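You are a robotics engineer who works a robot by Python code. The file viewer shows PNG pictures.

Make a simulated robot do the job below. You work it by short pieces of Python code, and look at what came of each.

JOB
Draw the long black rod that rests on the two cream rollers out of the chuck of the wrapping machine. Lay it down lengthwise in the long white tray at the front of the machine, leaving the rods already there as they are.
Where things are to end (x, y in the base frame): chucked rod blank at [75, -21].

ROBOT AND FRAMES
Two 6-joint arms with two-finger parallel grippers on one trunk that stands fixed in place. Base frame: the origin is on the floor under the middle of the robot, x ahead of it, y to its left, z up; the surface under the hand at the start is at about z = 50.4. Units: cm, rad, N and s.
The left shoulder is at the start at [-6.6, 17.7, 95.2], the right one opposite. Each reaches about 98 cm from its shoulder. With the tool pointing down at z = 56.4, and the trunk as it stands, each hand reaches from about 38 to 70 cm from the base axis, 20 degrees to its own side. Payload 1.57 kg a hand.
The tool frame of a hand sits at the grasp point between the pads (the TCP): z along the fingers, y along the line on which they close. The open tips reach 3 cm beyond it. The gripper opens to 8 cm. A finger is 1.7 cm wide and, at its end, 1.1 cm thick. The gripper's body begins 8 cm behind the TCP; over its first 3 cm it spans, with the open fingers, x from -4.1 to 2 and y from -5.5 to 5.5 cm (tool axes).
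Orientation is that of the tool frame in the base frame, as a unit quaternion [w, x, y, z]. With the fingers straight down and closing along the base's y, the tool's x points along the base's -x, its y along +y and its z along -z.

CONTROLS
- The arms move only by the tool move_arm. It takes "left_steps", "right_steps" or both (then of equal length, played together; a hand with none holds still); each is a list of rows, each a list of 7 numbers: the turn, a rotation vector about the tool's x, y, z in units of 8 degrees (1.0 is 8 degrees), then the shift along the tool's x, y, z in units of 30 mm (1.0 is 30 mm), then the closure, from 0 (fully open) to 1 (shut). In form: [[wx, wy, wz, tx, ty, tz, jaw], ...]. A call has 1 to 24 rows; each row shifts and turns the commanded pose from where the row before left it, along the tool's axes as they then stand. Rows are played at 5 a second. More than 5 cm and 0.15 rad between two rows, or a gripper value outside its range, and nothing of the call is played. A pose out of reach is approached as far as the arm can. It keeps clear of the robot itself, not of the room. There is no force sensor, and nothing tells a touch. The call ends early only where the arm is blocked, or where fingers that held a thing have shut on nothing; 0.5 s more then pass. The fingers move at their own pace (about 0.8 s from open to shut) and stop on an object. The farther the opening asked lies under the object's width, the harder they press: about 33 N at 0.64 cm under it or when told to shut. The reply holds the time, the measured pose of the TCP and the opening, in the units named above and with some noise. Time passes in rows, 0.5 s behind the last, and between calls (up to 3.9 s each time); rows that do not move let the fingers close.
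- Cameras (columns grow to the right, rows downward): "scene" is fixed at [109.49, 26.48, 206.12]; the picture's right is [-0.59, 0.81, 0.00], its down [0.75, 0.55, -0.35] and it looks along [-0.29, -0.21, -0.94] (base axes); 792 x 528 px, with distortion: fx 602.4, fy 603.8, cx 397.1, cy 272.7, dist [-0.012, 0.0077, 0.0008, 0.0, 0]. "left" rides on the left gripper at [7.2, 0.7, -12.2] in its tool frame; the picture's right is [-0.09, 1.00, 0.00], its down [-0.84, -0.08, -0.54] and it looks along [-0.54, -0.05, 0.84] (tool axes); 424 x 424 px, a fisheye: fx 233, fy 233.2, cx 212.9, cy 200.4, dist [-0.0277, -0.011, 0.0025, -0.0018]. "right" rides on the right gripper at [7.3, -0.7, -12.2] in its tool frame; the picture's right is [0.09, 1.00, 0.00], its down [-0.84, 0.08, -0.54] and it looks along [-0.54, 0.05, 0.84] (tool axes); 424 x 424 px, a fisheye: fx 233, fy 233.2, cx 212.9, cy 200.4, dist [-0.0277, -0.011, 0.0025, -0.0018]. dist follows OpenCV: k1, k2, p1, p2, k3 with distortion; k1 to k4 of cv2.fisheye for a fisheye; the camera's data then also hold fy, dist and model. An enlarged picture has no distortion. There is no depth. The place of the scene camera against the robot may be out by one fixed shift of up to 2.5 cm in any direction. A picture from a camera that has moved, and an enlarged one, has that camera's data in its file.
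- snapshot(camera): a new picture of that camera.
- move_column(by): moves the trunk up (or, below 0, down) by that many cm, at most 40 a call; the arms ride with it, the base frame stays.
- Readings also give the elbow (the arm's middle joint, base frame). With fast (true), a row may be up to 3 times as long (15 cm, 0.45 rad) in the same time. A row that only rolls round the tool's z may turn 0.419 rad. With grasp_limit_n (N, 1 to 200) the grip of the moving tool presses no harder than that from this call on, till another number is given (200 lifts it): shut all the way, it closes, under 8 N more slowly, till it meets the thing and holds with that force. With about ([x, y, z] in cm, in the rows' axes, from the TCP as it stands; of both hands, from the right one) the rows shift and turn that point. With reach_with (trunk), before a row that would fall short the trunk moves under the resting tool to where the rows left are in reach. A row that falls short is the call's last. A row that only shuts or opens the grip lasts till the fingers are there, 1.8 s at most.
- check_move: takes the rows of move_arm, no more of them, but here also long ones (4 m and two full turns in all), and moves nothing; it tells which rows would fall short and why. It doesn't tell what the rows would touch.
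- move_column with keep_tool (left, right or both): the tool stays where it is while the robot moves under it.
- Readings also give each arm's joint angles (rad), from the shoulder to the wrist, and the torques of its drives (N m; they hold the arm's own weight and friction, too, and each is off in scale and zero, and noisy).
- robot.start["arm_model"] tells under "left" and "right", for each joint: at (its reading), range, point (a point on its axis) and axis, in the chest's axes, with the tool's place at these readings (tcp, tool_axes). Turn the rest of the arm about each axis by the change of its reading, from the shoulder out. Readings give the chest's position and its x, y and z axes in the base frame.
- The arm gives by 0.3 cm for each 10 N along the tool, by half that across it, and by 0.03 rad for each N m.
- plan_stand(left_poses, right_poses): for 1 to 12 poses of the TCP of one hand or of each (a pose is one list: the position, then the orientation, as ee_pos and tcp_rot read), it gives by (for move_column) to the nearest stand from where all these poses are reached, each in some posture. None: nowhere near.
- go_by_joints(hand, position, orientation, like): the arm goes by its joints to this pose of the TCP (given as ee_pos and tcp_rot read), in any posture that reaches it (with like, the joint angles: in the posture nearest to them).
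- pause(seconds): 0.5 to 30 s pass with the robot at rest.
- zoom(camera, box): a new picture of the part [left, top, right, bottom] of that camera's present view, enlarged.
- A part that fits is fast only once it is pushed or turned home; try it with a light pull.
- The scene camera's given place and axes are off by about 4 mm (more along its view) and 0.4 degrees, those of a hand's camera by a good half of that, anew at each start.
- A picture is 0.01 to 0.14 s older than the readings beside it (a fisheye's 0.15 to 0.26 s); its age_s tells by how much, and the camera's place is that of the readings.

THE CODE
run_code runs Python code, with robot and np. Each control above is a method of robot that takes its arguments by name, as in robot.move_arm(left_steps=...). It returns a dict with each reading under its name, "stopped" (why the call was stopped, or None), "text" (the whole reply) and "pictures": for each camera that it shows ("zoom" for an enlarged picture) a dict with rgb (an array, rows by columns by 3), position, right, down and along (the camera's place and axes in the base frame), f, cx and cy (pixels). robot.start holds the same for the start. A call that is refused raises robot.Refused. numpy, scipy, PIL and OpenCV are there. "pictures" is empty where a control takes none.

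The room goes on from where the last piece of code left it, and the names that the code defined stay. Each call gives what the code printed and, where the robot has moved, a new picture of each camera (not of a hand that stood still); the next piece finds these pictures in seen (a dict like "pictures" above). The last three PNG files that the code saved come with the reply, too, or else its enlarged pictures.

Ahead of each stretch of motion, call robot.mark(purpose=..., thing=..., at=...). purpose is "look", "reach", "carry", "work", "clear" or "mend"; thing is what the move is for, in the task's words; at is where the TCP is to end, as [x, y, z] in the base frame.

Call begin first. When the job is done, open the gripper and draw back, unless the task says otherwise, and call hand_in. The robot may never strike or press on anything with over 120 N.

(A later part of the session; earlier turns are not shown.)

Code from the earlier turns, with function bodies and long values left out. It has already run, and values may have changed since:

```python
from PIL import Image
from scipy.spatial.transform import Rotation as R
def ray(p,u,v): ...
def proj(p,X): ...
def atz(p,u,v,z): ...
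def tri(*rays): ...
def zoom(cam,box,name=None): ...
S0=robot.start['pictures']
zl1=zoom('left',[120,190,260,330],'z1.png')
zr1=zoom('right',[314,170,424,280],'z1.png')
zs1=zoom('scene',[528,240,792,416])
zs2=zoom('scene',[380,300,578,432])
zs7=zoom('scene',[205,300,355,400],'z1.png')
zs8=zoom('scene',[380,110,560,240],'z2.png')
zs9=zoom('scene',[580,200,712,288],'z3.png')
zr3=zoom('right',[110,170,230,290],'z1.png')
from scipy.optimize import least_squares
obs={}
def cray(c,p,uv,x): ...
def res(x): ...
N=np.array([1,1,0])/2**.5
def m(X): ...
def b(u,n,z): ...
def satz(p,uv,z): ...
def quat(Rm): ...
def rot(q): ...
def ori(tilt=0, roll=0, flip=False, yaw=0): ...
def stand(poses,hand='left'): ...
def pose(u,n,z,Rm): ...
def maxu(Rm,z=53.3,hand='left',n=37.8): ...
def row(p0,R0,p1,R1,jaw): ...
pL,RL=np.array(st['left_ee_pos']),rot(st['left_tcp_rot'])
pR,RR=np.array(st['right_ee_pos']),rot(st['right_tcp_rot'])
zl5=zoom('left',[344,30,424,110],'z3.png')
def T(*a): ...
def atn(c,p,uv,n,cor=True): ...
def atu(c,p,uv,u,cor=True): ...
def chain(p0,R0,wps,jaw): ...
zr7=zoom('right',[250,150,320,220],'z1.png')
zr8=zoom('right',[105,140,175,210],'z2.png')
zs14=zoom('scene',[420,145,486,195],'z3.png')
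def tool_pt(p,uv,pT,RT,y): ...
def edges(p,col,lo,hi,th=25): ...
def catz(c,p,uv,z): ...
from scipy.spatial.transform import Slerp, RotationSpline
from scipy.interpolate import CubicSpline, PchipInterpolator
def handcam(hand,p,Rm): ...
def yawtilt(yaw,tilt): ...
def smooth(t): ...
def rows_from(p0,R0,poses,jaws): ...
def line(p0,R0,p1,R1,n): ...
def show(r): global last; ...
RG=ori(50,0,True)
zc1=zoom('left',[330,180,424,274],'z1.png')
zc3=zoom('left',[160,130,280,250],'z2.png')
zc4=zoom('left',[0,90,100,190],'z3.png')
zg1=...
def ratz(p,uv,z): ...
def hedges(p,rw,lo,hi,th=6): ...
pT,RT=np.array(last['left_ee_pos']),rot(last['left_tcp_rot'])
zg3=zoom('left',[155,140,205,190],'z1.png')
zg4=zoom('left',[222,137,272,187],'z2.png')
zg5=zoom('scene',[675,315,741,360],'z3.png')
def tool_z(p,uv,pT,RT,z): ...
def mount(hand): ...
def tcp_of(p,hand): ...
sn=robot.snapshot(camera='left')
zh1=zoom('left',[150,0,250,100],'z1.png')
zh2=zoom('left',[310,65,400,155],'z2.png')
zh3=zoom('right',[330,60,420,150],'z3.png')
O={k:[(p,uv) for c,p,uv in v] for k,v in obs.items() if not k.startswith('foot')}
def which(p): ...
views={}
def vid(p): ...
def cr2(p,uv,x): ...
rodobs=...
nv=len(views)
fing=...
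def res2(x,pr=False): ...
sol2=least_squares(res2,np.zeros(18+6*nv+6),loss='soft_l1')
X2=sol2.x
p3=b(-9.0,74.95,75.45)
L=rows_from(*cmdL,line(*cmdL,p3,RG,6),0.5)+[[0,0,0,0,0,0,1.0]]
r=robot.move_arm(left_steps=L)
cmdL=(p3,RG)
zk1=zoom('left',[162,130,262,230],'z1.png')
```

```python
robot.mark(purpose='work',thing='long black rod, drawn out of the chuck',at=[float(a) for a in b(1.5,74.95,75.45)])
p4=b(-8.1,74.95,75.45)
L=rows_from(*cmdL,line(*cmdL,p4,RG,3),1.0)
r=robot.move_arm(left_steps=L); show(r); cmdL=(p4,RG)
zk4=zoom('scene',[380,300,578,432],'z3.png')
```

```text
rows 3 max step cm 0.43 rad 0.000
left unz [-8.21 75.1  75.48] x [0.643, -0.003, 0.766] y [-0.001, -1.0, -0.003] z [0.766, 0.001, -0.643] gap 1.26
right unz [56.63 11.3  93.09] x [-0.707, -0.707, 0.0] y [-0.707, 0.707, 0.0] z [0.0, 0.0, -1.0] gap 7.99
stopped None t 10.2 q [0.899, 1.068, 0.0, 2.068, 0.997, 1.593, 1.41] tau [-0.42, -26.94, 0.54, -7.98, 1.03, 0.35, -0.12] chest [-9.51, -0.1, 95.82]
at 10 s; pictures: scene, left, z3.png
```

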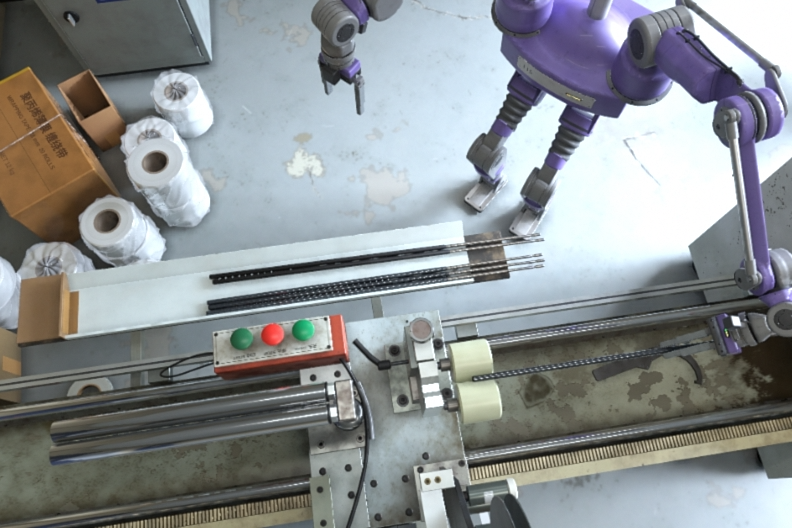

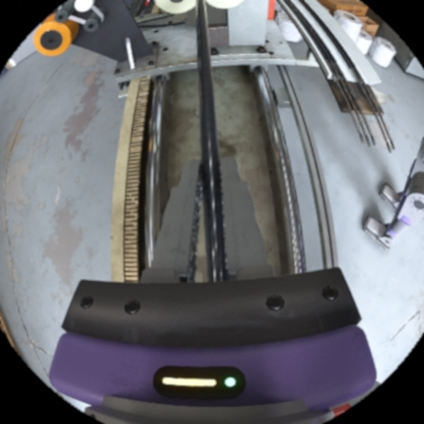

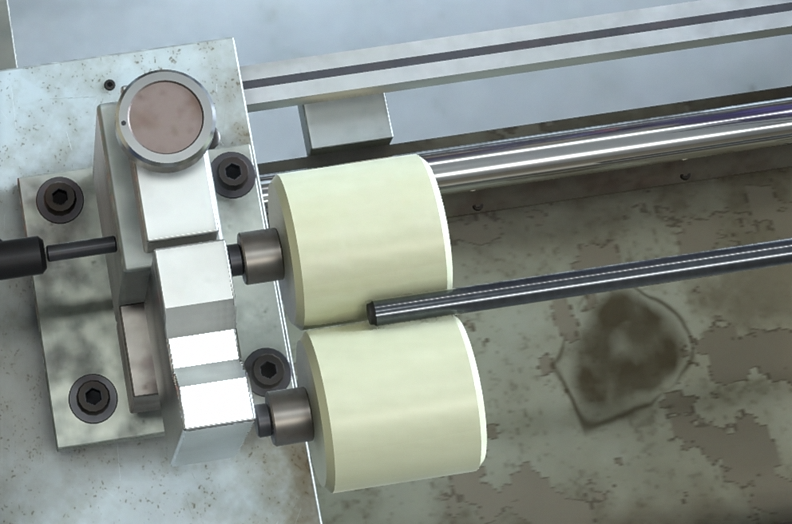

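```python
def path(wps,n,Rs=None,ease=smooth):
    W=np.array(wps,float); s=np.r_[0,np.cumsum(np.linalg.norm(np.diff(W,axis=0),axis=1))]; s/=s[-1]
    f=PchipInterpolator(s,W); t=ease(np.arange(1,n+1)/n)
    if Rs is None: Rs=(RG,RG)
    sl=Slerp([0,1],R.from_matrix(list(Rs)))
    return [(b(*f(a)),sl(a).as_matrix()) for a in t]
ps=path([(-8.1,74.95,75.45),(1.5,74.95,75.45),(5,74.95,77),(8,74.95,81)],18)
print(np.array([m(p) for p,_ in ps]))
robot.mark(purpose='work',thing='long black rod, drawn out of the chuck',at=[float(a) for a in ps[-1][0]])
L=rows_from(*cmdL,ps,1.0)
c=robot.check_move(left_steps=L); print(c['text'])
if 'every row' in c['text']:
    r=robot.move_arm(left_steps=L); show(r); cmdL=ps[-1]
    zm1=zoom('scene',[370,300,568,432],'z1.png')
    zm2=zoom('scene',[560,270,792,424],'z2.png')
    zm3=zoom('left',[162,130,262,230],'z3.png')
```

```text
[[-7.93 74.95 75.45]
 [-7.43 74.95 75.45]
 [-6.67 74.95 75.45]
 [-5.67 74.95 75.45]
 [-4.5  74.95 75.45]
 [-3.19 74.95 75.45]
 [-1.79 74.95 75.45]
 [-0.33 74.95 75.45]
 [ 1.13 74.95 75.45]
 [ 2.61 74.95 75.66]
 [ 4.02 74.95 76.34]
 [ 5.16 74.95 77.12]
 [ 6.07 74.95 77.95]
 [ 6.8  74.95 78.83]
 [ 7.34 74.95 79.67]
 [ 7.72 74.95 80.37]
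 [ 7.93 74.95 80.83]
 [ 8.   74.95 81.  ]]
rows 18 max step cm 1.57 rad 0.000
every row is in reach
left unz [ 8.   75.06 80.93] x [0.644, 0.003, 0.765] y [0.0, -1.0, 0.004] z [0.765, -0.002, -0.644] gap 1.26
right unz [56.55 11.37 93.04] x [-0.707, -0.707, 0.0] y [-0.707, 0.707, 0.0] z [0.0, 0.0, -1.0] gap 7.99
stopped None t 14.3 q [0.67, 0.935, 0.0, 1.941, 0.986, 1.405, 1.543] tau [1.78, -27.94, 0.2, -11.13, 2.06, 0.2, -0.15] chest [-9.45, -0.09, 95.83]
at 14 s; pictures: scene, left, z1.png, z2.png, z3.png
```

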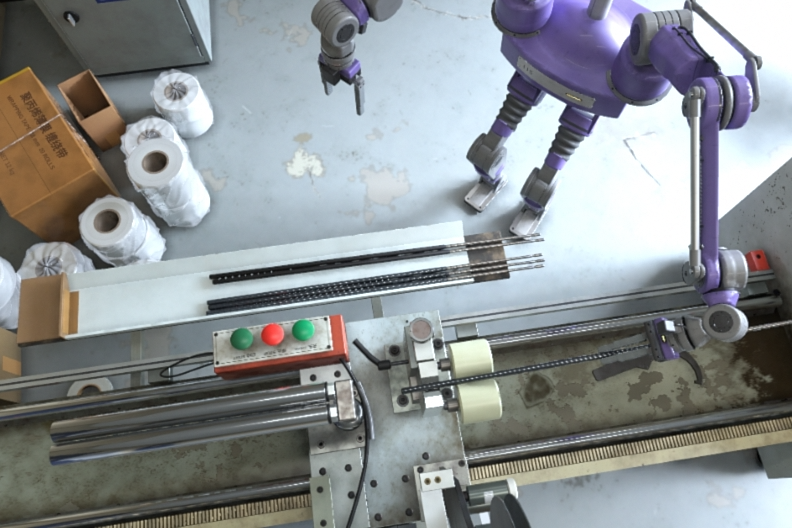

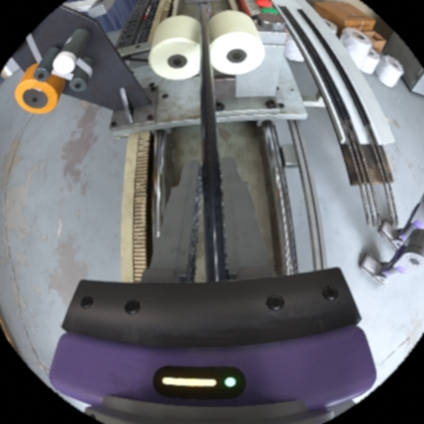

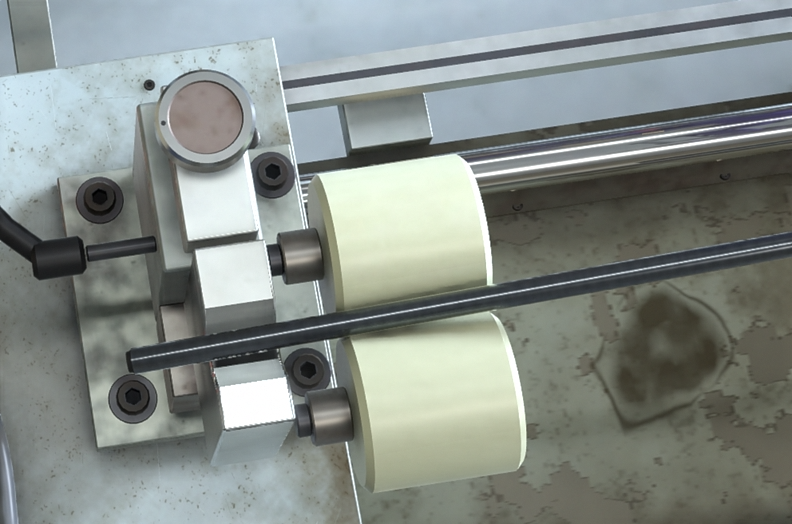

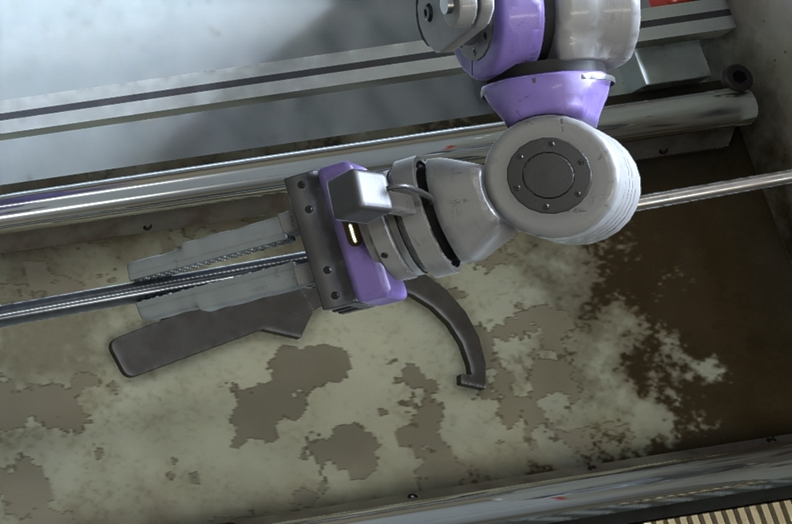

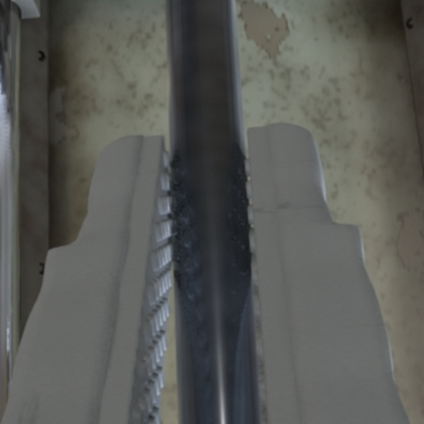

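```python
sr=robot.snapshot(camera='right')['pictures']['right']; Image.fromarray(sr['rgb']).resize((848,848)).save('z1.png')
zn1=zoom('right',[350,215,424,289],'z2.png')
zn2=zoom('left',[155,0,255,100],'z3.png')
def atn2(p,uv,n):
    o,d=cr2(p,uv,X2); return m(o+d*(n-o@N)/(d@N))
def atz2(p,uv,z):
    o,d=cr2(p,uv,X2); return m(o+d*(z-o[2])/d[2])
def T2(*a):
    X,e=tri(*[cr2(p,uv,X2) for p,uv in a]); return m(X),e
print([atn2(zm1,uv,74.95) for uv in [(128,361),(490,297),(790,245)]],[atn2(zm2,uv,75.0) for uv in [(2,316),(790,179)]])
```

```text
[array([53.07, 74.95, 72.67]), array([33.15, 74.95, 75.78]), array([16.95, 74.95, 77.96])] [array([18.69, 75.  , 78.19]), array([-29.21,  75.  ,  84.79])]
at 14 s; pictures: z1.png, z2.png, z3.png
```

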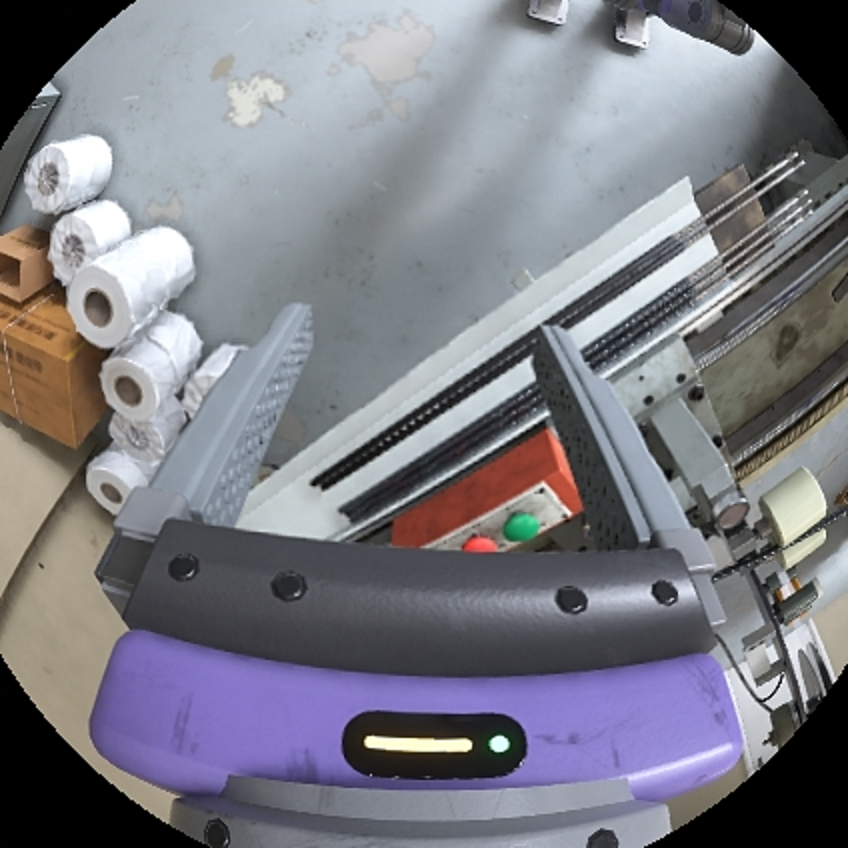

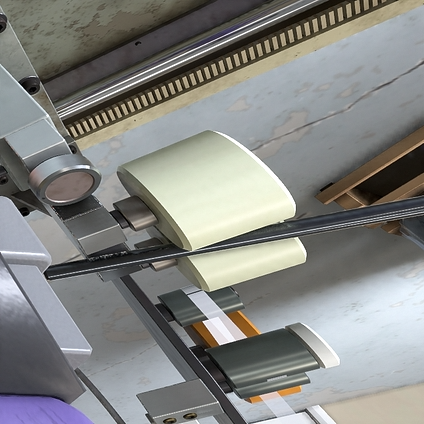

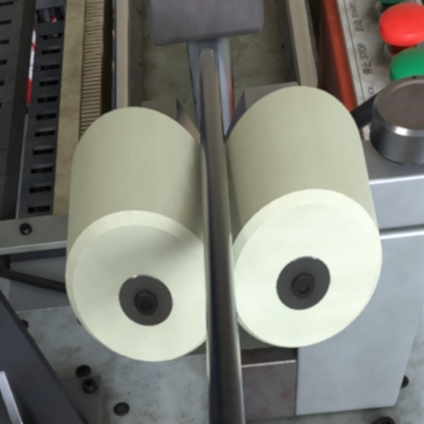

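```python
print([atn2(zn1,uv,74.95) for uv in [(50,273),(200,245),(422,206)]], T2((zm1,(128,361)),(zn2,(208,51))))
def held(u,n,z,tilt,yaw=0,d=2.0):
    Rm=ori(tilt,0,True,yaw); return (b(u,n,z)-d*Rm[:,2],Rm)
c0=m(cmdL[0]+2.0*cmdL[1][:,2]); print('pinch',c0)
for tilt in (63,66,69):
    L=chain(*cmdL,[held(*c0,tilt),held(30,50,80,tilt),held(50,38,74,tilt),held(61,38,62,tilt),held(61,38,52,tilt)],1.0)
    print(tilt,robot.check_move(left_steps=L)['text'])
# outline of the box on the gripper's -x side, from the start picture of the left hand
def tool_x(p,uv,pt,Rt,x):
    o,d=cr2(p,uv,X2); o=Rt.T@(o-pt); d=Rt.T@d; return o+d*(x-o[0])/d[0]
print([tool_x(zs9,uv,pL,RL,-4.1) for uv in [(273,315),(358,367),(405,293),(320,245)]])
print([tool_x(zs8,uv,pR,RR,-4.1) for uv in [(148,198),(193,227),(206,185)]])
zz=zoom('scene',[300,30,399,120],'z1.png')
```

```text
[array([52.61, 74.95, 71.86]), array([39.65, 74.95, 73.99]), array([25.2 , 74.95, 76.57])] (array([53.07, 74.88, 72.49]), [0.04, 0.04])
pinch [ 9.53 74.95 79.71]
63 left hand would fall short: row 5 (row 5: joint 2 at its end (1 is at the shoulder); short by 4.4 cm and 0.0 rad; the last pose is in reach with the trunk moved by -5.0 cm; with reach_with the robot looks for a place from which the rows are in reach)
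66 left hand would fall short: row 5 (row 5: joint 2 at its end (1 is at the shoulder); short by 5.1 cm and 0.0 rad; the last pose is in reach with the trunk moved by -10.0 cm; with reach_with the robot looks for a place from which the rows are in reach)
69 left hand would fall short: row 5 (row 5: joint 2 at its end (1 is at the shoulder); short by 5.9 cm and 0.0 rad; the last pose is in reach with the trunk moved by -10.0 cm; with reach_with the robot looks for a place from which the rows are in reach)
[array([-4.1 , -1.43, -8.75]), array([-4.1 ,  1.54, -8.8 ]), array([ -4.1 ,   0.93, -13.9 ]), array([ -4.1 ,  -1.85, -13.69])]
[array([-4.1 , -1.28, -8.79]), array([-4.1 ,  1.44, -8.79]), array([ -4.1 ,   1.98, -13.19])]
at 14 s; pictures: scene, z1.png
```

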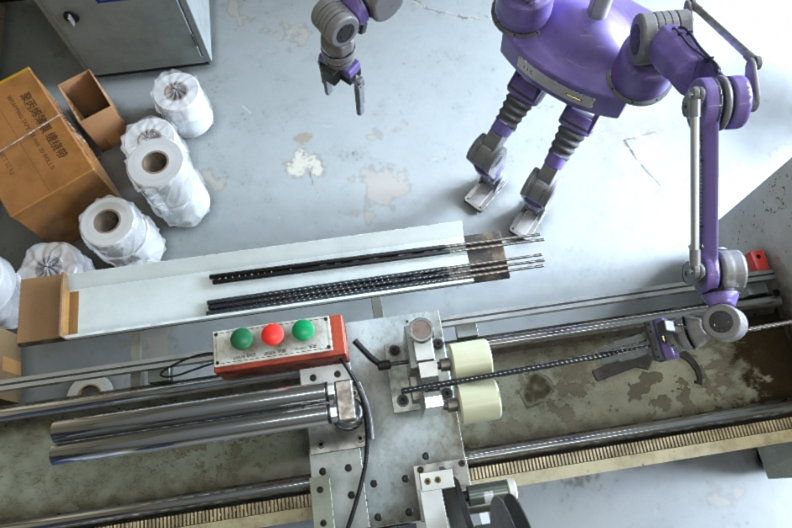

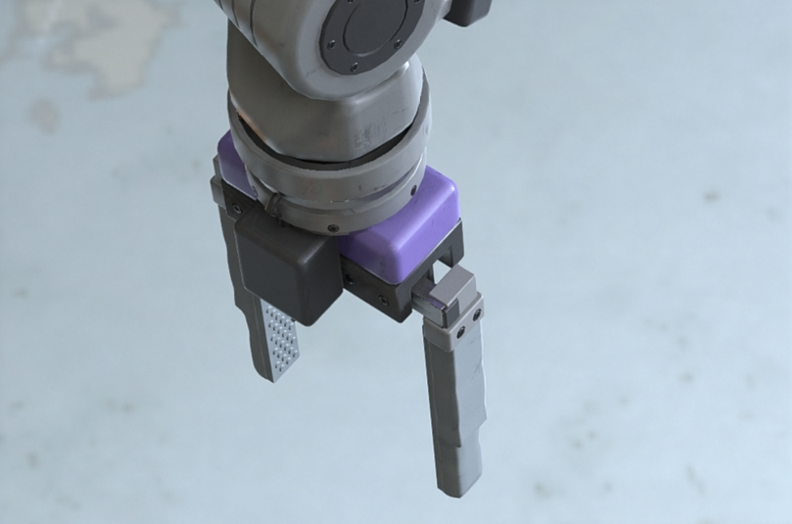

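```python
D=2.15
c0=m(cmdL[0]+D*cmdL[1][:,2])
ps=[held(*c0,50+17*a,d=D) for a in smooth(np.arange(1,11)/10)]
robot.mark(purpose='mend',thing='long black rod, levelled in the grip',at=[float(a) for a in ps[-1][0]])
L=rows_from(*cmdL,ps,1.0)
c=robot.check_move(left_steps=L); print(c['text'])
if 'every row' in c['text']:
    r=robot.move_arm(left_steps=L); show(r); cmdL=ps[-1]
    zm1=zoom('scene',[370,300,568,432],'z1.png')
    zn1=zoom('right',[350,215,424,320],'z2.png')
    zm2=zoom('scene',[570,300,702,388],'z3.png')
    zn2=zoom('left',[155,0,255,100])
```

```text
rows 10 max step cm 0.09 rad 0.044
every row is in reach
left unz [ 7.56 74.96 80.48] x [0.391, 0.001, 0.92] y [-0.004, -1.0, 0.002] z [0.92, -0.004, -0.391] gap 1.26
right unz [56.55 11.37 93.03] x [-0.707, -0.707, 0.0] y [-0.707, 0.707, 0.0] z [0.0, 0.0, -1.0] gap 7.99
stopped None t 17.4 q [0.714, 1.042, 0.0, 2.058, 1.288, 1.466, 1.48] tau [2.88, -28.87, 0.14, -10.0, 2.55, 0.3, -0.09] chest [-9.45, -0.1, 95.83]
at 17 s; pictures: scene, left, z1.png, z2.png, z3.png
```

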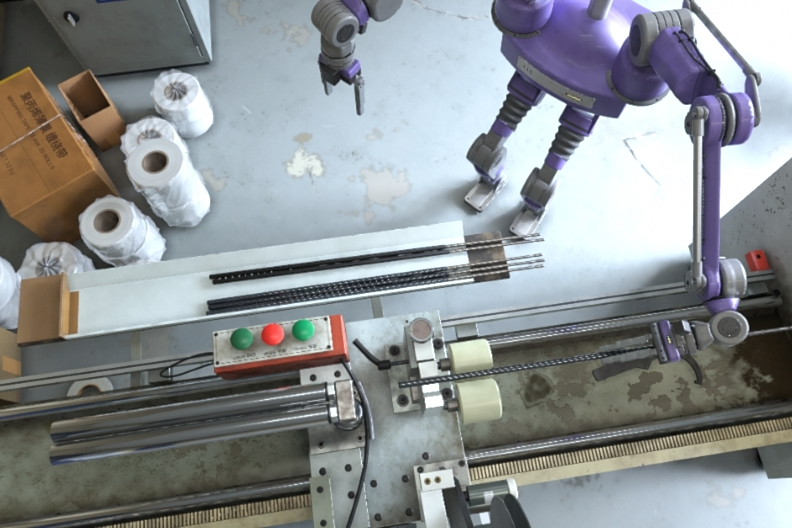

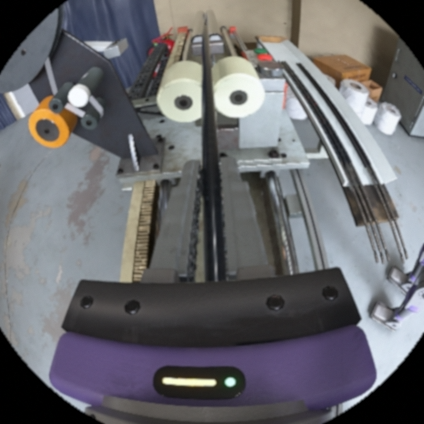

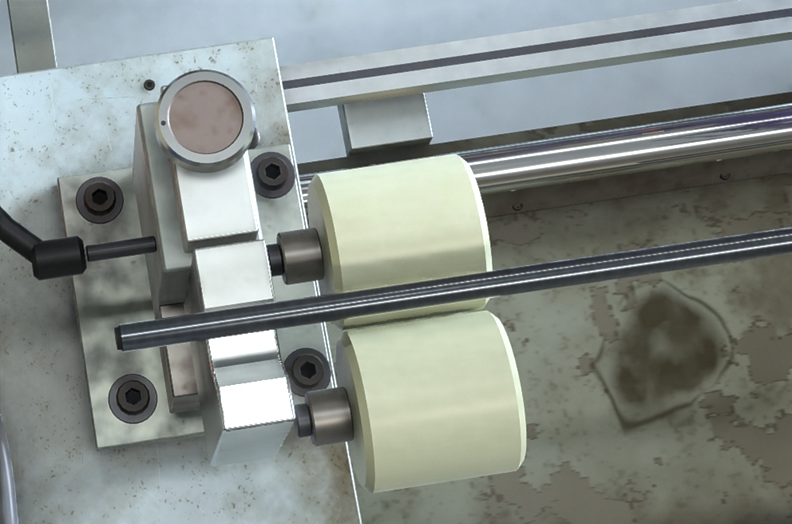

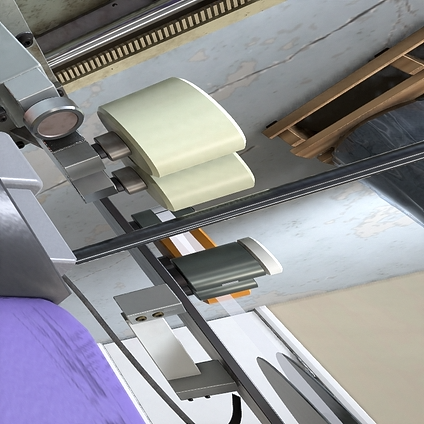

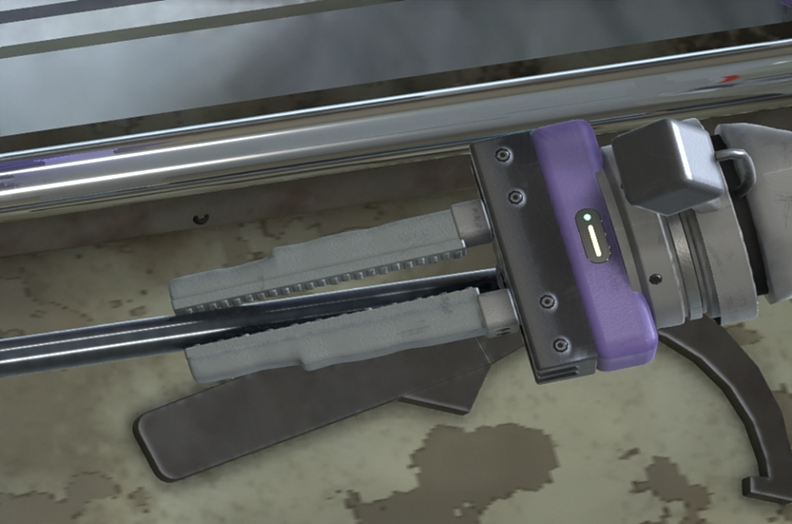

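```python
def fitline(ob,u0,u1,guess):
    def f(x):
        A=b(u0,x[0],x[1]);B=b(u1,x[2],x[3]);a=(B-A)/np.linalg.norm(B-A);e=[]
        for p,uv in ob:
            o,d=cr2(p,uv,X2); w=np.cross(a,d); e.append((o-A)@w/np.linalg.norm(w))
        return np.array(e)
    s=least_squares(f,list(guess)*2); x=s.x
    print('u=%.1f n %.2f z %.2f | u=%.1f n %.2f z %.2f | yaw %.2f pitch %.2f'%(u0,x[0],x[1],u1,x[2],x[3],np.degrees((x[2]-x[0])/(u1-u0)),np.degrees((x[3]-x[1])/(u1-u0))),s.fun)
    return x
fitline([(zm1,(117,338)),(zm1,(790,241)),(zm2,(2,358)),(zm2,(150,337)),(zn1,(78,255)),(zn1,(250,202)),(zn1,(422,150))],9.5,53.5,(75,79))
Image.fromarray(zn2['rgb']).save('z1.png')
zm3=zoom('left',[162,130,262,230],'z2.png')
```

```text
u=9.5 n 74.92 z 79.00 | u=53.5 n 74.74 z 79.33 | yaw -0.23 pitch 0.42 [-0.    0.04 -0.03 -0.01  0.01 -0.03  0.01]
at 17 s; pictures: z1.png, z2.png
```

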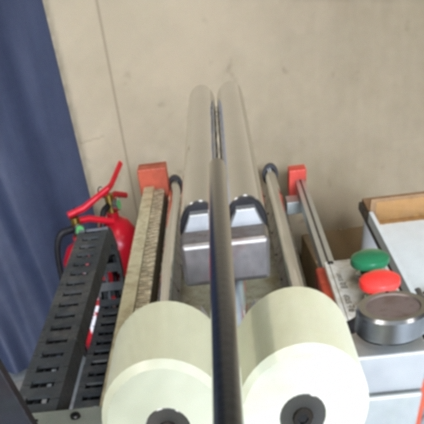

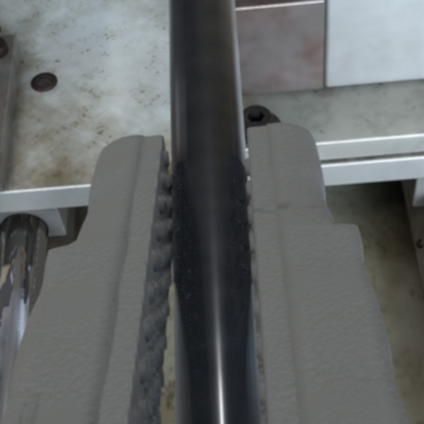

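```python
tL,AL=mount('left'); tL=np.array([7.2,0.7,-12.2])
def toolray(p,uv):
    c=np.array([(uv[0]-p['cx'])/p['f'],(uv[1]-p['cy'])/p['f'],1]); d=AL@c; return d/np.linalg.norm(d)
for nm,p in (('grasp',zk1),('now',zm3)):
    print(nm,p['f'],p['cx'],p['cy'])
    for rw in (5,30,60,90,330,370,410):
        print(rw,np.round(hedges(p,rw,150,275,2.5),1))
def big(p,box,k=3,g=2.2):
    a=np.clip(p['rgb'].astype(float)*g,0,255).astype(np.uint8); return Image.fromarray(a).crop(box).resize(((box[2]-box[0])*k,(box[3]-box[1])*k),Image.BICUBIC)
im=Image.new('RGB',(900,1000)); im.paste(big(zk1,(135,90,285,424)),(0,0)); im.paste(big(zm3,(135,90,285,424)),(450,0)); im.save('z1.png')
zq=zoom('scene',[588,336,636,368],'z2.png')
print(proj(sr,b(9.5,75,79.5)))
```

```text
grasp 938.2 215.5 300.2
5 [160.  165.8 195.7 200.1 225.  230.1 234.1 236.6 242.8 245.6]
30 [161.2 166.1 197.5 201.7 226.2 233.6 244.2 267.  271.2]
60 [157.2 163.2 167.9 199.6 203.4 228.2 234.9 238.5]
90 [165.1 168.7 201.7 205.2 230.5 236.8 240.7]
330 [155.6 158.8 164.9 177.3 186.9 191.6 217.  221.  253.6 261.8]
370 [155.3 161.7 178.9 186.  189.1 196.3 219.6 223.5 257.5 264.8]
410 [151.6 158.6 181.  187.8 191.1 198.4 222.2 226.2 260.5 267. ]
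now 938.2 215.5 300.2
5 [169.2 227.5 231.  234.9 239.1 241.1 249.2 255.4 261.  267.7]
30 [162.  164.8 169.3 232.3 236.7]
60 [150.9 153.9 169.5 234.5 239. ]
90 [169.9 174.9 178.3 185.2 236.5 241.1]
330 [158.9 165.3 173.9 178.  181.7 205.7 214.9 219.7 248.  252.9 255.7 261.3]
370 [155.7 162.6 168.7 171.9 175.  179.5 183.  188.3 208.  217.3 221.1 246.
 250.3 255.3 258.2 264.2]
410 [152.1 158.9 176.8 180.6 184.7 190.  211.  219.1 222.9 248.9 253.6 257.9
 266.7]
[462.29 226.86]
at 17 s; pictures: z1.png, z2.png
```

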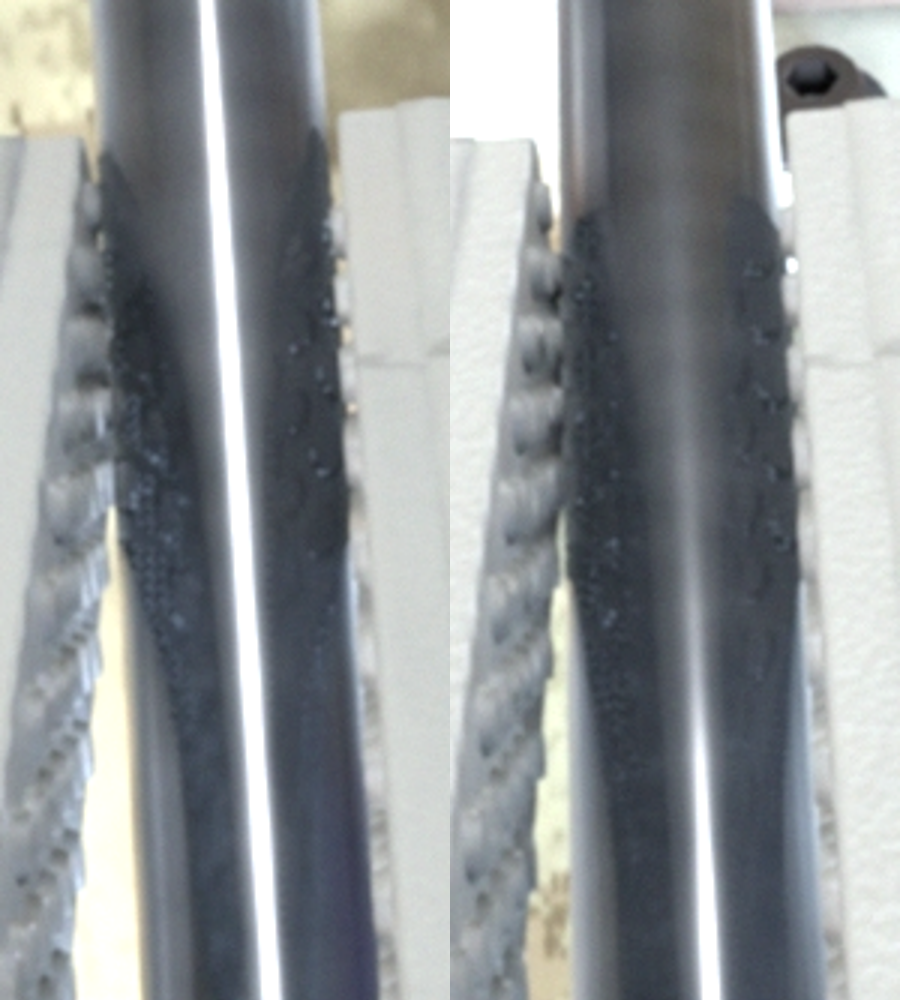

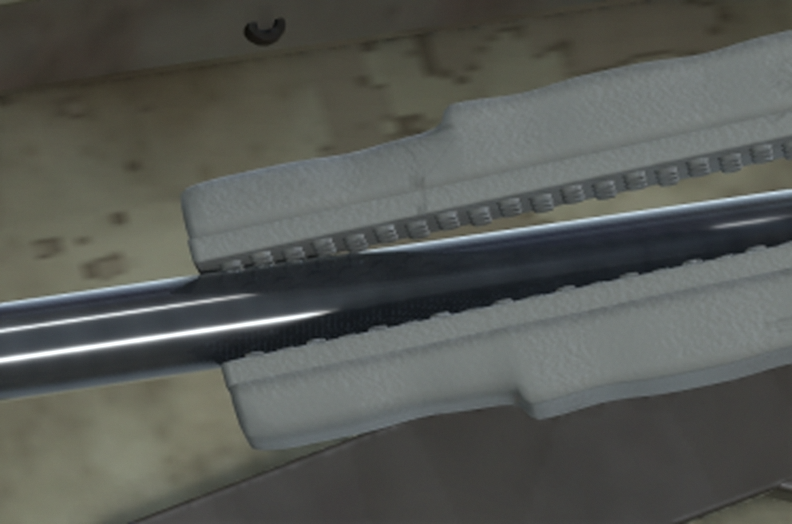

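```python
RH=cmdL[1]
t0=m(cmdL[0]); print(t0)
ps=path([t0,(20,62,81.3),(40,45,78),(59.5,38.0,70.5)],24,(RH,RH))
print(np.array([m(p) for p,_ in ps]))
robot.mark(purpose='carry',thing='long black rod, to the long white tray',at=[float(a) for a in b(59.7,38,52.8)])
L=rows_from(*cmdL,ps,1.0)
c=robot.check_move(left_steps=L); print(c['text'])
if 'every row' in c['text']:
    r=robot.move_arm(left_steps=L); show(r); cmdL=ps[-1]
    zm4=zoom('left',[162,130,262,230],'z2.png')
```

```text
[ 7.67 74.95 80.46]
[[ 7.89 74.7  80.5 ]
 [ 8.53 73.96 80.6 ]
 [ 9.57 72.81 80.75]
 [10.96 71.27 80.91]
 [12.67 69.41 81.07]
 [14.69 67.28 81.19]
 [16.98 64.95 81.27]
 [19.51 62.47 81.3 ]
 [22.24 59.84 81.23]
 [25.12 56.99 80.98]
 [28.13 54.08 80.54]
 [31.23 51.23 79.96]
 [34.41 48.62 79.28]
 [37.62 46.36 78.54]
 [40.84 44.57 77.8 ]
 [44.02 43.04 76.9 ]
 [47.09 41.71 75.84]
 [49.97 40.6  74.72]
 [52.61 39.71 73.61]
 [54.92 39.04 72.6 ]
 [56.83 38.55 71.73]
 [58.27 38.24 71.07]
 [59.18 38.06 70.65]
 [59.5  38.   70.5 ]]
rows 24 max step cm 4.25 rad 0.000
every row is in reach
left unz [59.69 38.02 70.58] x [0.385, -0.001, 0.923] y [0.002, -1.0, -0.002] z [0.923, 0.003, -0.385] gap 1.26
right unz [56.58 11.36 93.01] x [-0.707, -0.707, 0.0] y [-0.707, 0.707, 0.0] z [0.0, 0.0, -1.0] gap 7.99
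stopped None t 22.7 q [-0.286, 1.138, 0.0, 2.255, 1.002, 0.529, 1.951] tau [-2.4, -29.17, 0.37, -9.65, 1.01, -0.75, -0.16] chest [-9.44, -0.12, 95.83]
at 23 s; pictures: scene, left, z2.png
```

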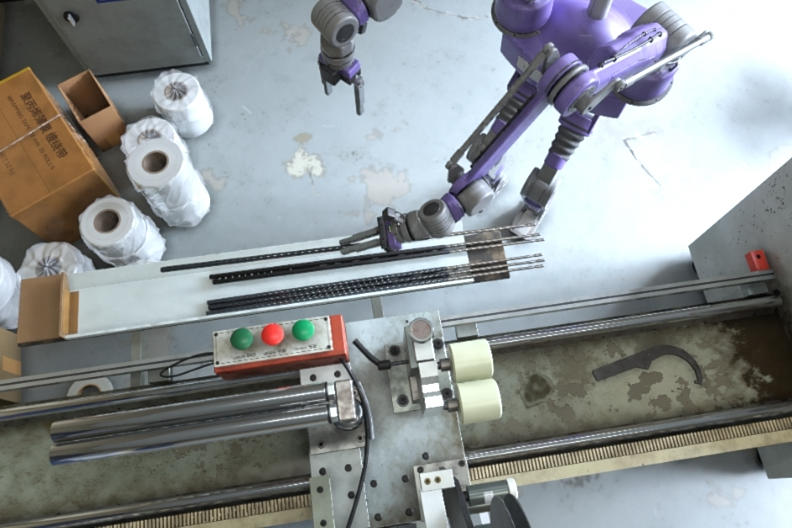

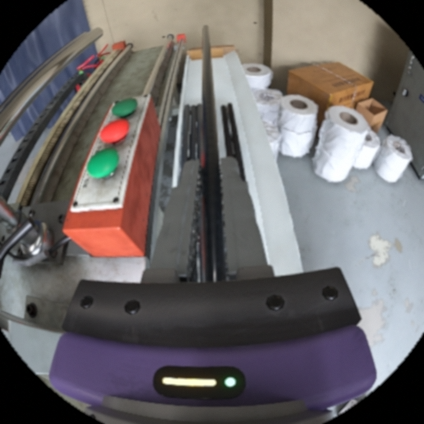

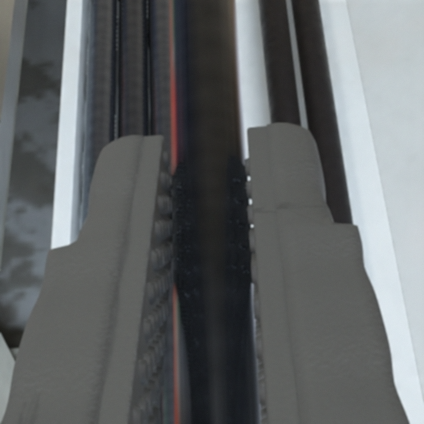

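```python
zo1=zoom('scene',[150,215,390,300],'z1.png')
zo2=zoom('scene',[370,170,550,290],'z2.png')
sr=robot.snapshot(camera='right')['pictures']['right']; Image.fromarray(sr['rgb']).resize((848,848),Image.BICUBIC).save('z3.png')
zo3=zoom('left',[155,0,255,100])
print(zo1['rgb'].shape)
```

```text
(524, 792, 3)
at 23 s; pictures: z1.png, z2.png, z3.png
```

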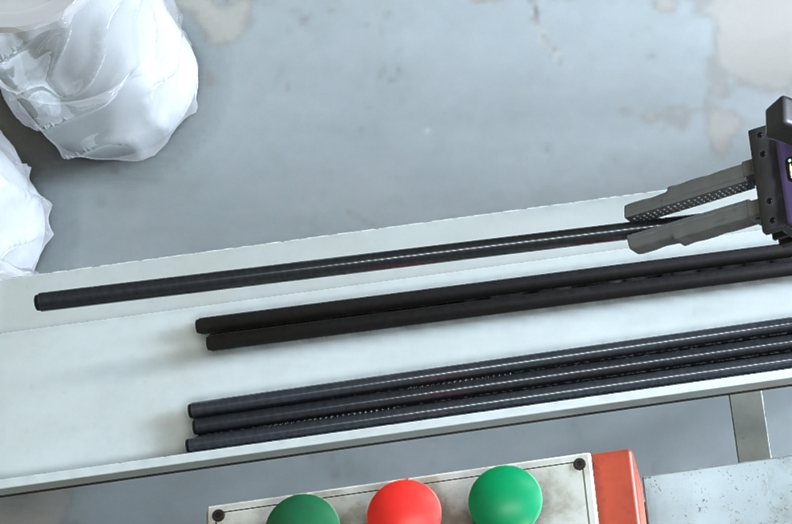

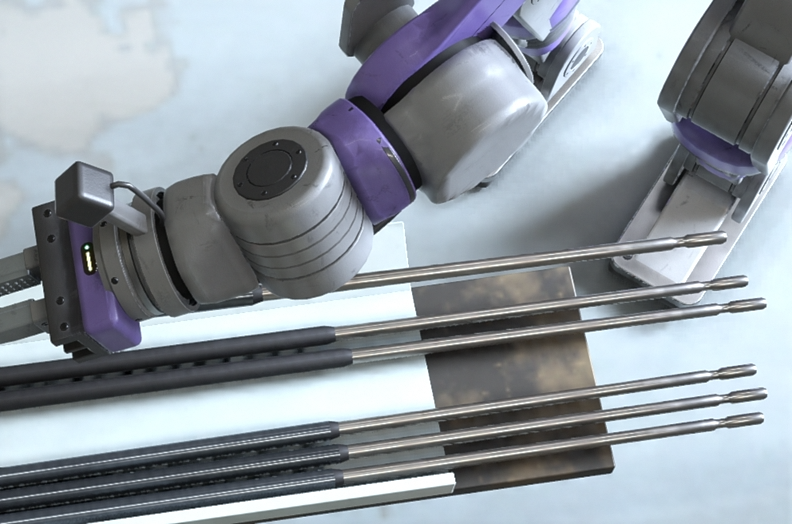

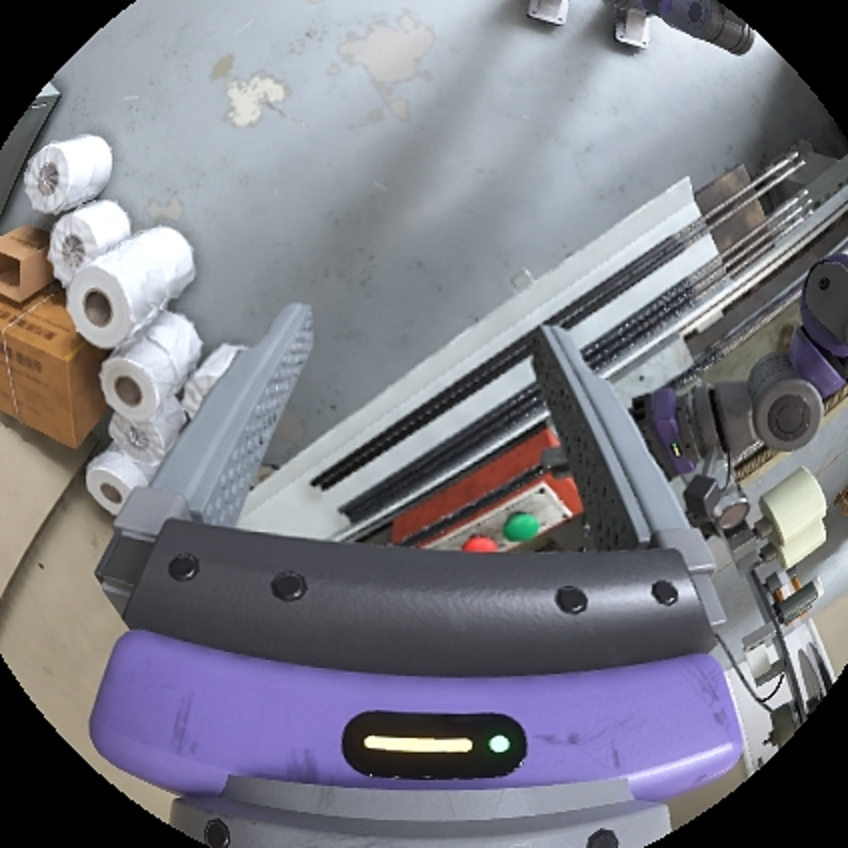

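```python
zo4=zoom('right',[305,150,385,230],'z1.png')
zo5=zoom('right',[215,205,295,285],'z2.png')
Image.fromarray(zo3['rgb']).save('z3.png')
print([atn2(p,uv,38.05) for p,uv in [(zo1,(35,302)),(zo1,(620,233)),(zo2,(360,281)),(zo2,(727,237))]])
```

```text
[array([105.31,  38.05,  71.69]), array([63.12, 38.05, 69.66]), array([34.74, 38.05, 68.83]), array([13.18, 38.05, 67.9 ])]
at 23 s; pictures: z1.png, z2.png, z3.png
```

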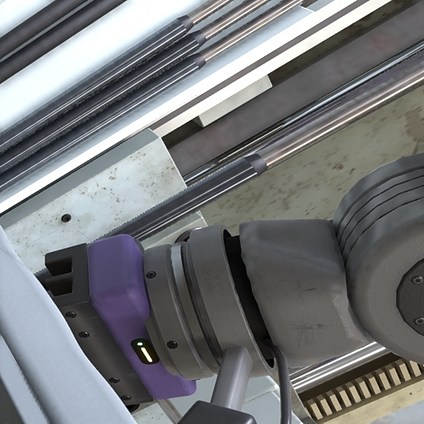

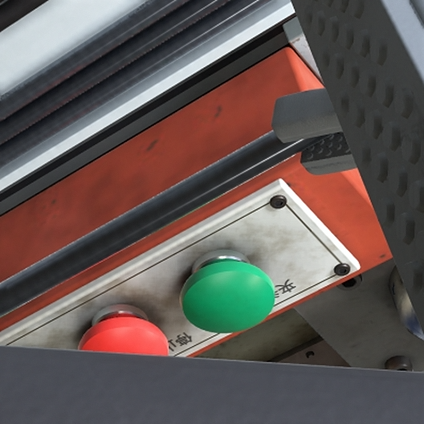

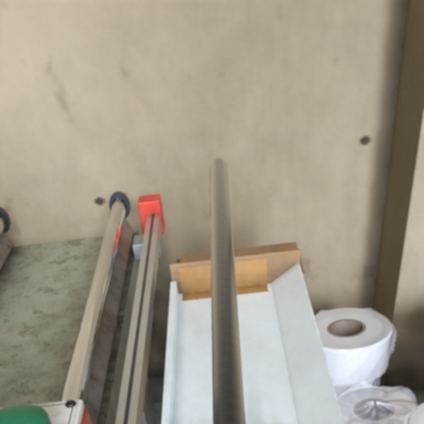

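```python
x=fitline([(zo1,(35,302)),(zo1,(620,233)),(zo2,(360,281)),(zo2,(727,237)),(zo4,(262,162)),(zo4,(422,66)),(zo5,(2,300)),(zo5,(268,149))],13,105,(38,69))
print('tip',T2((zo1,(35,302)),(zo3,(219,166))),'prev tip',T2((zm1,(117,338)),(zn2,(217,166))))
print('jun',T2((zo2,(262,293)),(zo4,(262,162))))
print('screws',T2((zs7,(635,99)),(zr3,(269,184)),(zo5,(278,202))),T2((zs7,(652,245)),(zr3,(326,234)),(zo5,(342,269))))
print(last['left_tcp_rot'],last['text'])
```

```text
u=13.0 n 38.44 z 68.78 | u=105.0 n 37.30 z 69.82 | yaw -0.71 pitch 0.65 [-0.04  0.09 -0.04 -0.01  0.15 -0.11  0.01 -0.06]
tip (array([105.69,  37.93,  70.28]), [0.45, 0.45]) prev tip (array([53.72, 74.81, 79.82]), [0.01, 0.01])
jun (array([40.48, 38.16, 69.26]), [0.06, 0.06])
screws (array([68.91, 51.8 , 57.97]), [0.04, 0.13, 0.11]) (array([68.91, 59.07, 57.97]), [0.03, 0.15, 0.14])
[0.211, 0.769, -0.318, 0.513] time_s: 22.7
left_ee_pos: [69.09, -15.32, 70.58]
left_tcp_rot: [0.211, 0.769, -0.318, 0.513]
left_finger_gap: 1.26
left_joint angles: [-0.286, 1.138, 0.0, 2.255, 1.002, 0.529, 1.951]
left_joint torques: [-2.4, -29.17, 0.37, -9.65, 1.01, -0.75, -0.16]
left_elbow: [25.21, 8.48, 104.6]
right_ee_pos: [48.04, -31.98, 93.01]
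right_tcp_rot: [0.0, 0.0, 1.0, 0.0]
right_finger_gap: 7.99
right_joint angles: [0.278, 0.332, 0.0, 1.691, 0.047, 1.408, -0.283]
right_joint torques: [0.34, -12.33, 1.52, -5.62, -0.06, 0.06, -0.14]
right_elbow: [9.33, -20.54, 125.42]
left joints allow a turn about the tool's z of: [4.887, -1.047]
trunk travel left (down, up): [-23.7, 9.1]
chest position: [-9.44, -0.12, 95.83]
chest axes: [[0.9858, 0.0, -0.1678], [0.0, 1.0, 0.0], [0.1678, 0.0, 0.9858]]
at 23 s; pictures: none, as the robot has not moved
```

```python
zo6=zoom('left',[165,80,255,170]); zo7=zoom('left',[55,85,195,225])
r=robot.move_column(by=-10); show(r); print(r['text'])
s1=robot.snapshot(camera='scene')['pictures']['scene']; Image.fromarray(s1['rgb']).save('z1.png')
s2=robot.snapshot(camera='left')['pictures']['left']; Image.fromarray(s2['rgb']).resize((848,848),Image.BICUBIC).save('z2.png')
s3=robot.snapshot(camera='right')['pictures']['right']; Image.fromarray(s3['rgb']).resize((848,848),Image.BICUBIC).save('z3.png')
```

```text
left unz [59.44 38.03 60.73] x [0.394, -0.0, 0.919] y [-0.002, -1.0, 0.0] z [0.919, -0.002, -0.394] gap 1.26
right unz [56.65 11.33 83.05] x [-0.706, -0.709, 0.0] y [-0.709, 0.706, 0.0] z [0.0, 0.0, -1.0] gap 7.99
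stopped None t 24.5 q [-0.281, 1.115, 0.0, 2.185, 1.037, 0.52, 1.895] tau [-3.1, -29.3, 0.47, -9.54, 1.13, -0.89, -0.1] chest [-10.4, -0.02, 86.11]
time_s: 24.5
left_ee_pos: [68.92, -15.14, 60.73]
left_tcp_rot: [0.211, 0.771, -0.32, 0.508]
left_finger_gap: 1.26
left_joint angles: [-0.281, 1.115, 0.0, 2.185, 1.037, 0.52, 1.895]
left_joint torques: [-3.1, -29.3, 0.47, -9.54, 1.13, -0.89, -0.1]
left_elbow: [24.79, 8.97, 94.21]
right_ee_pos: [48.07, -32.04, 83.05]
right_tcp_rot: [0.0, -0.001, 1.0, 0.0]
right_finger_gap: 7.99
right_joint angles: [0.279, 0.323, 0.0, 1.637, 0.058, 1.374, -0.286]
right_joint torques: [0.86, -13.28, 1.68, -5.45, 0.02, -0.06, -0.09]
right_elbow: [9.11, -20.35, 115.17]
trunk travel left (down, up): [-13.7, 19.1]
chest position: [-10.4, -0.02, 86.11]
chest axes: [[0.9791, 0.0, -0.2032], [0.0, 1.0, 0.0001], [0.2032, -0.0001, 0.9791]]
at 24 s; pictures: scene, right, left, z1.png, z2.png, z3.png
```

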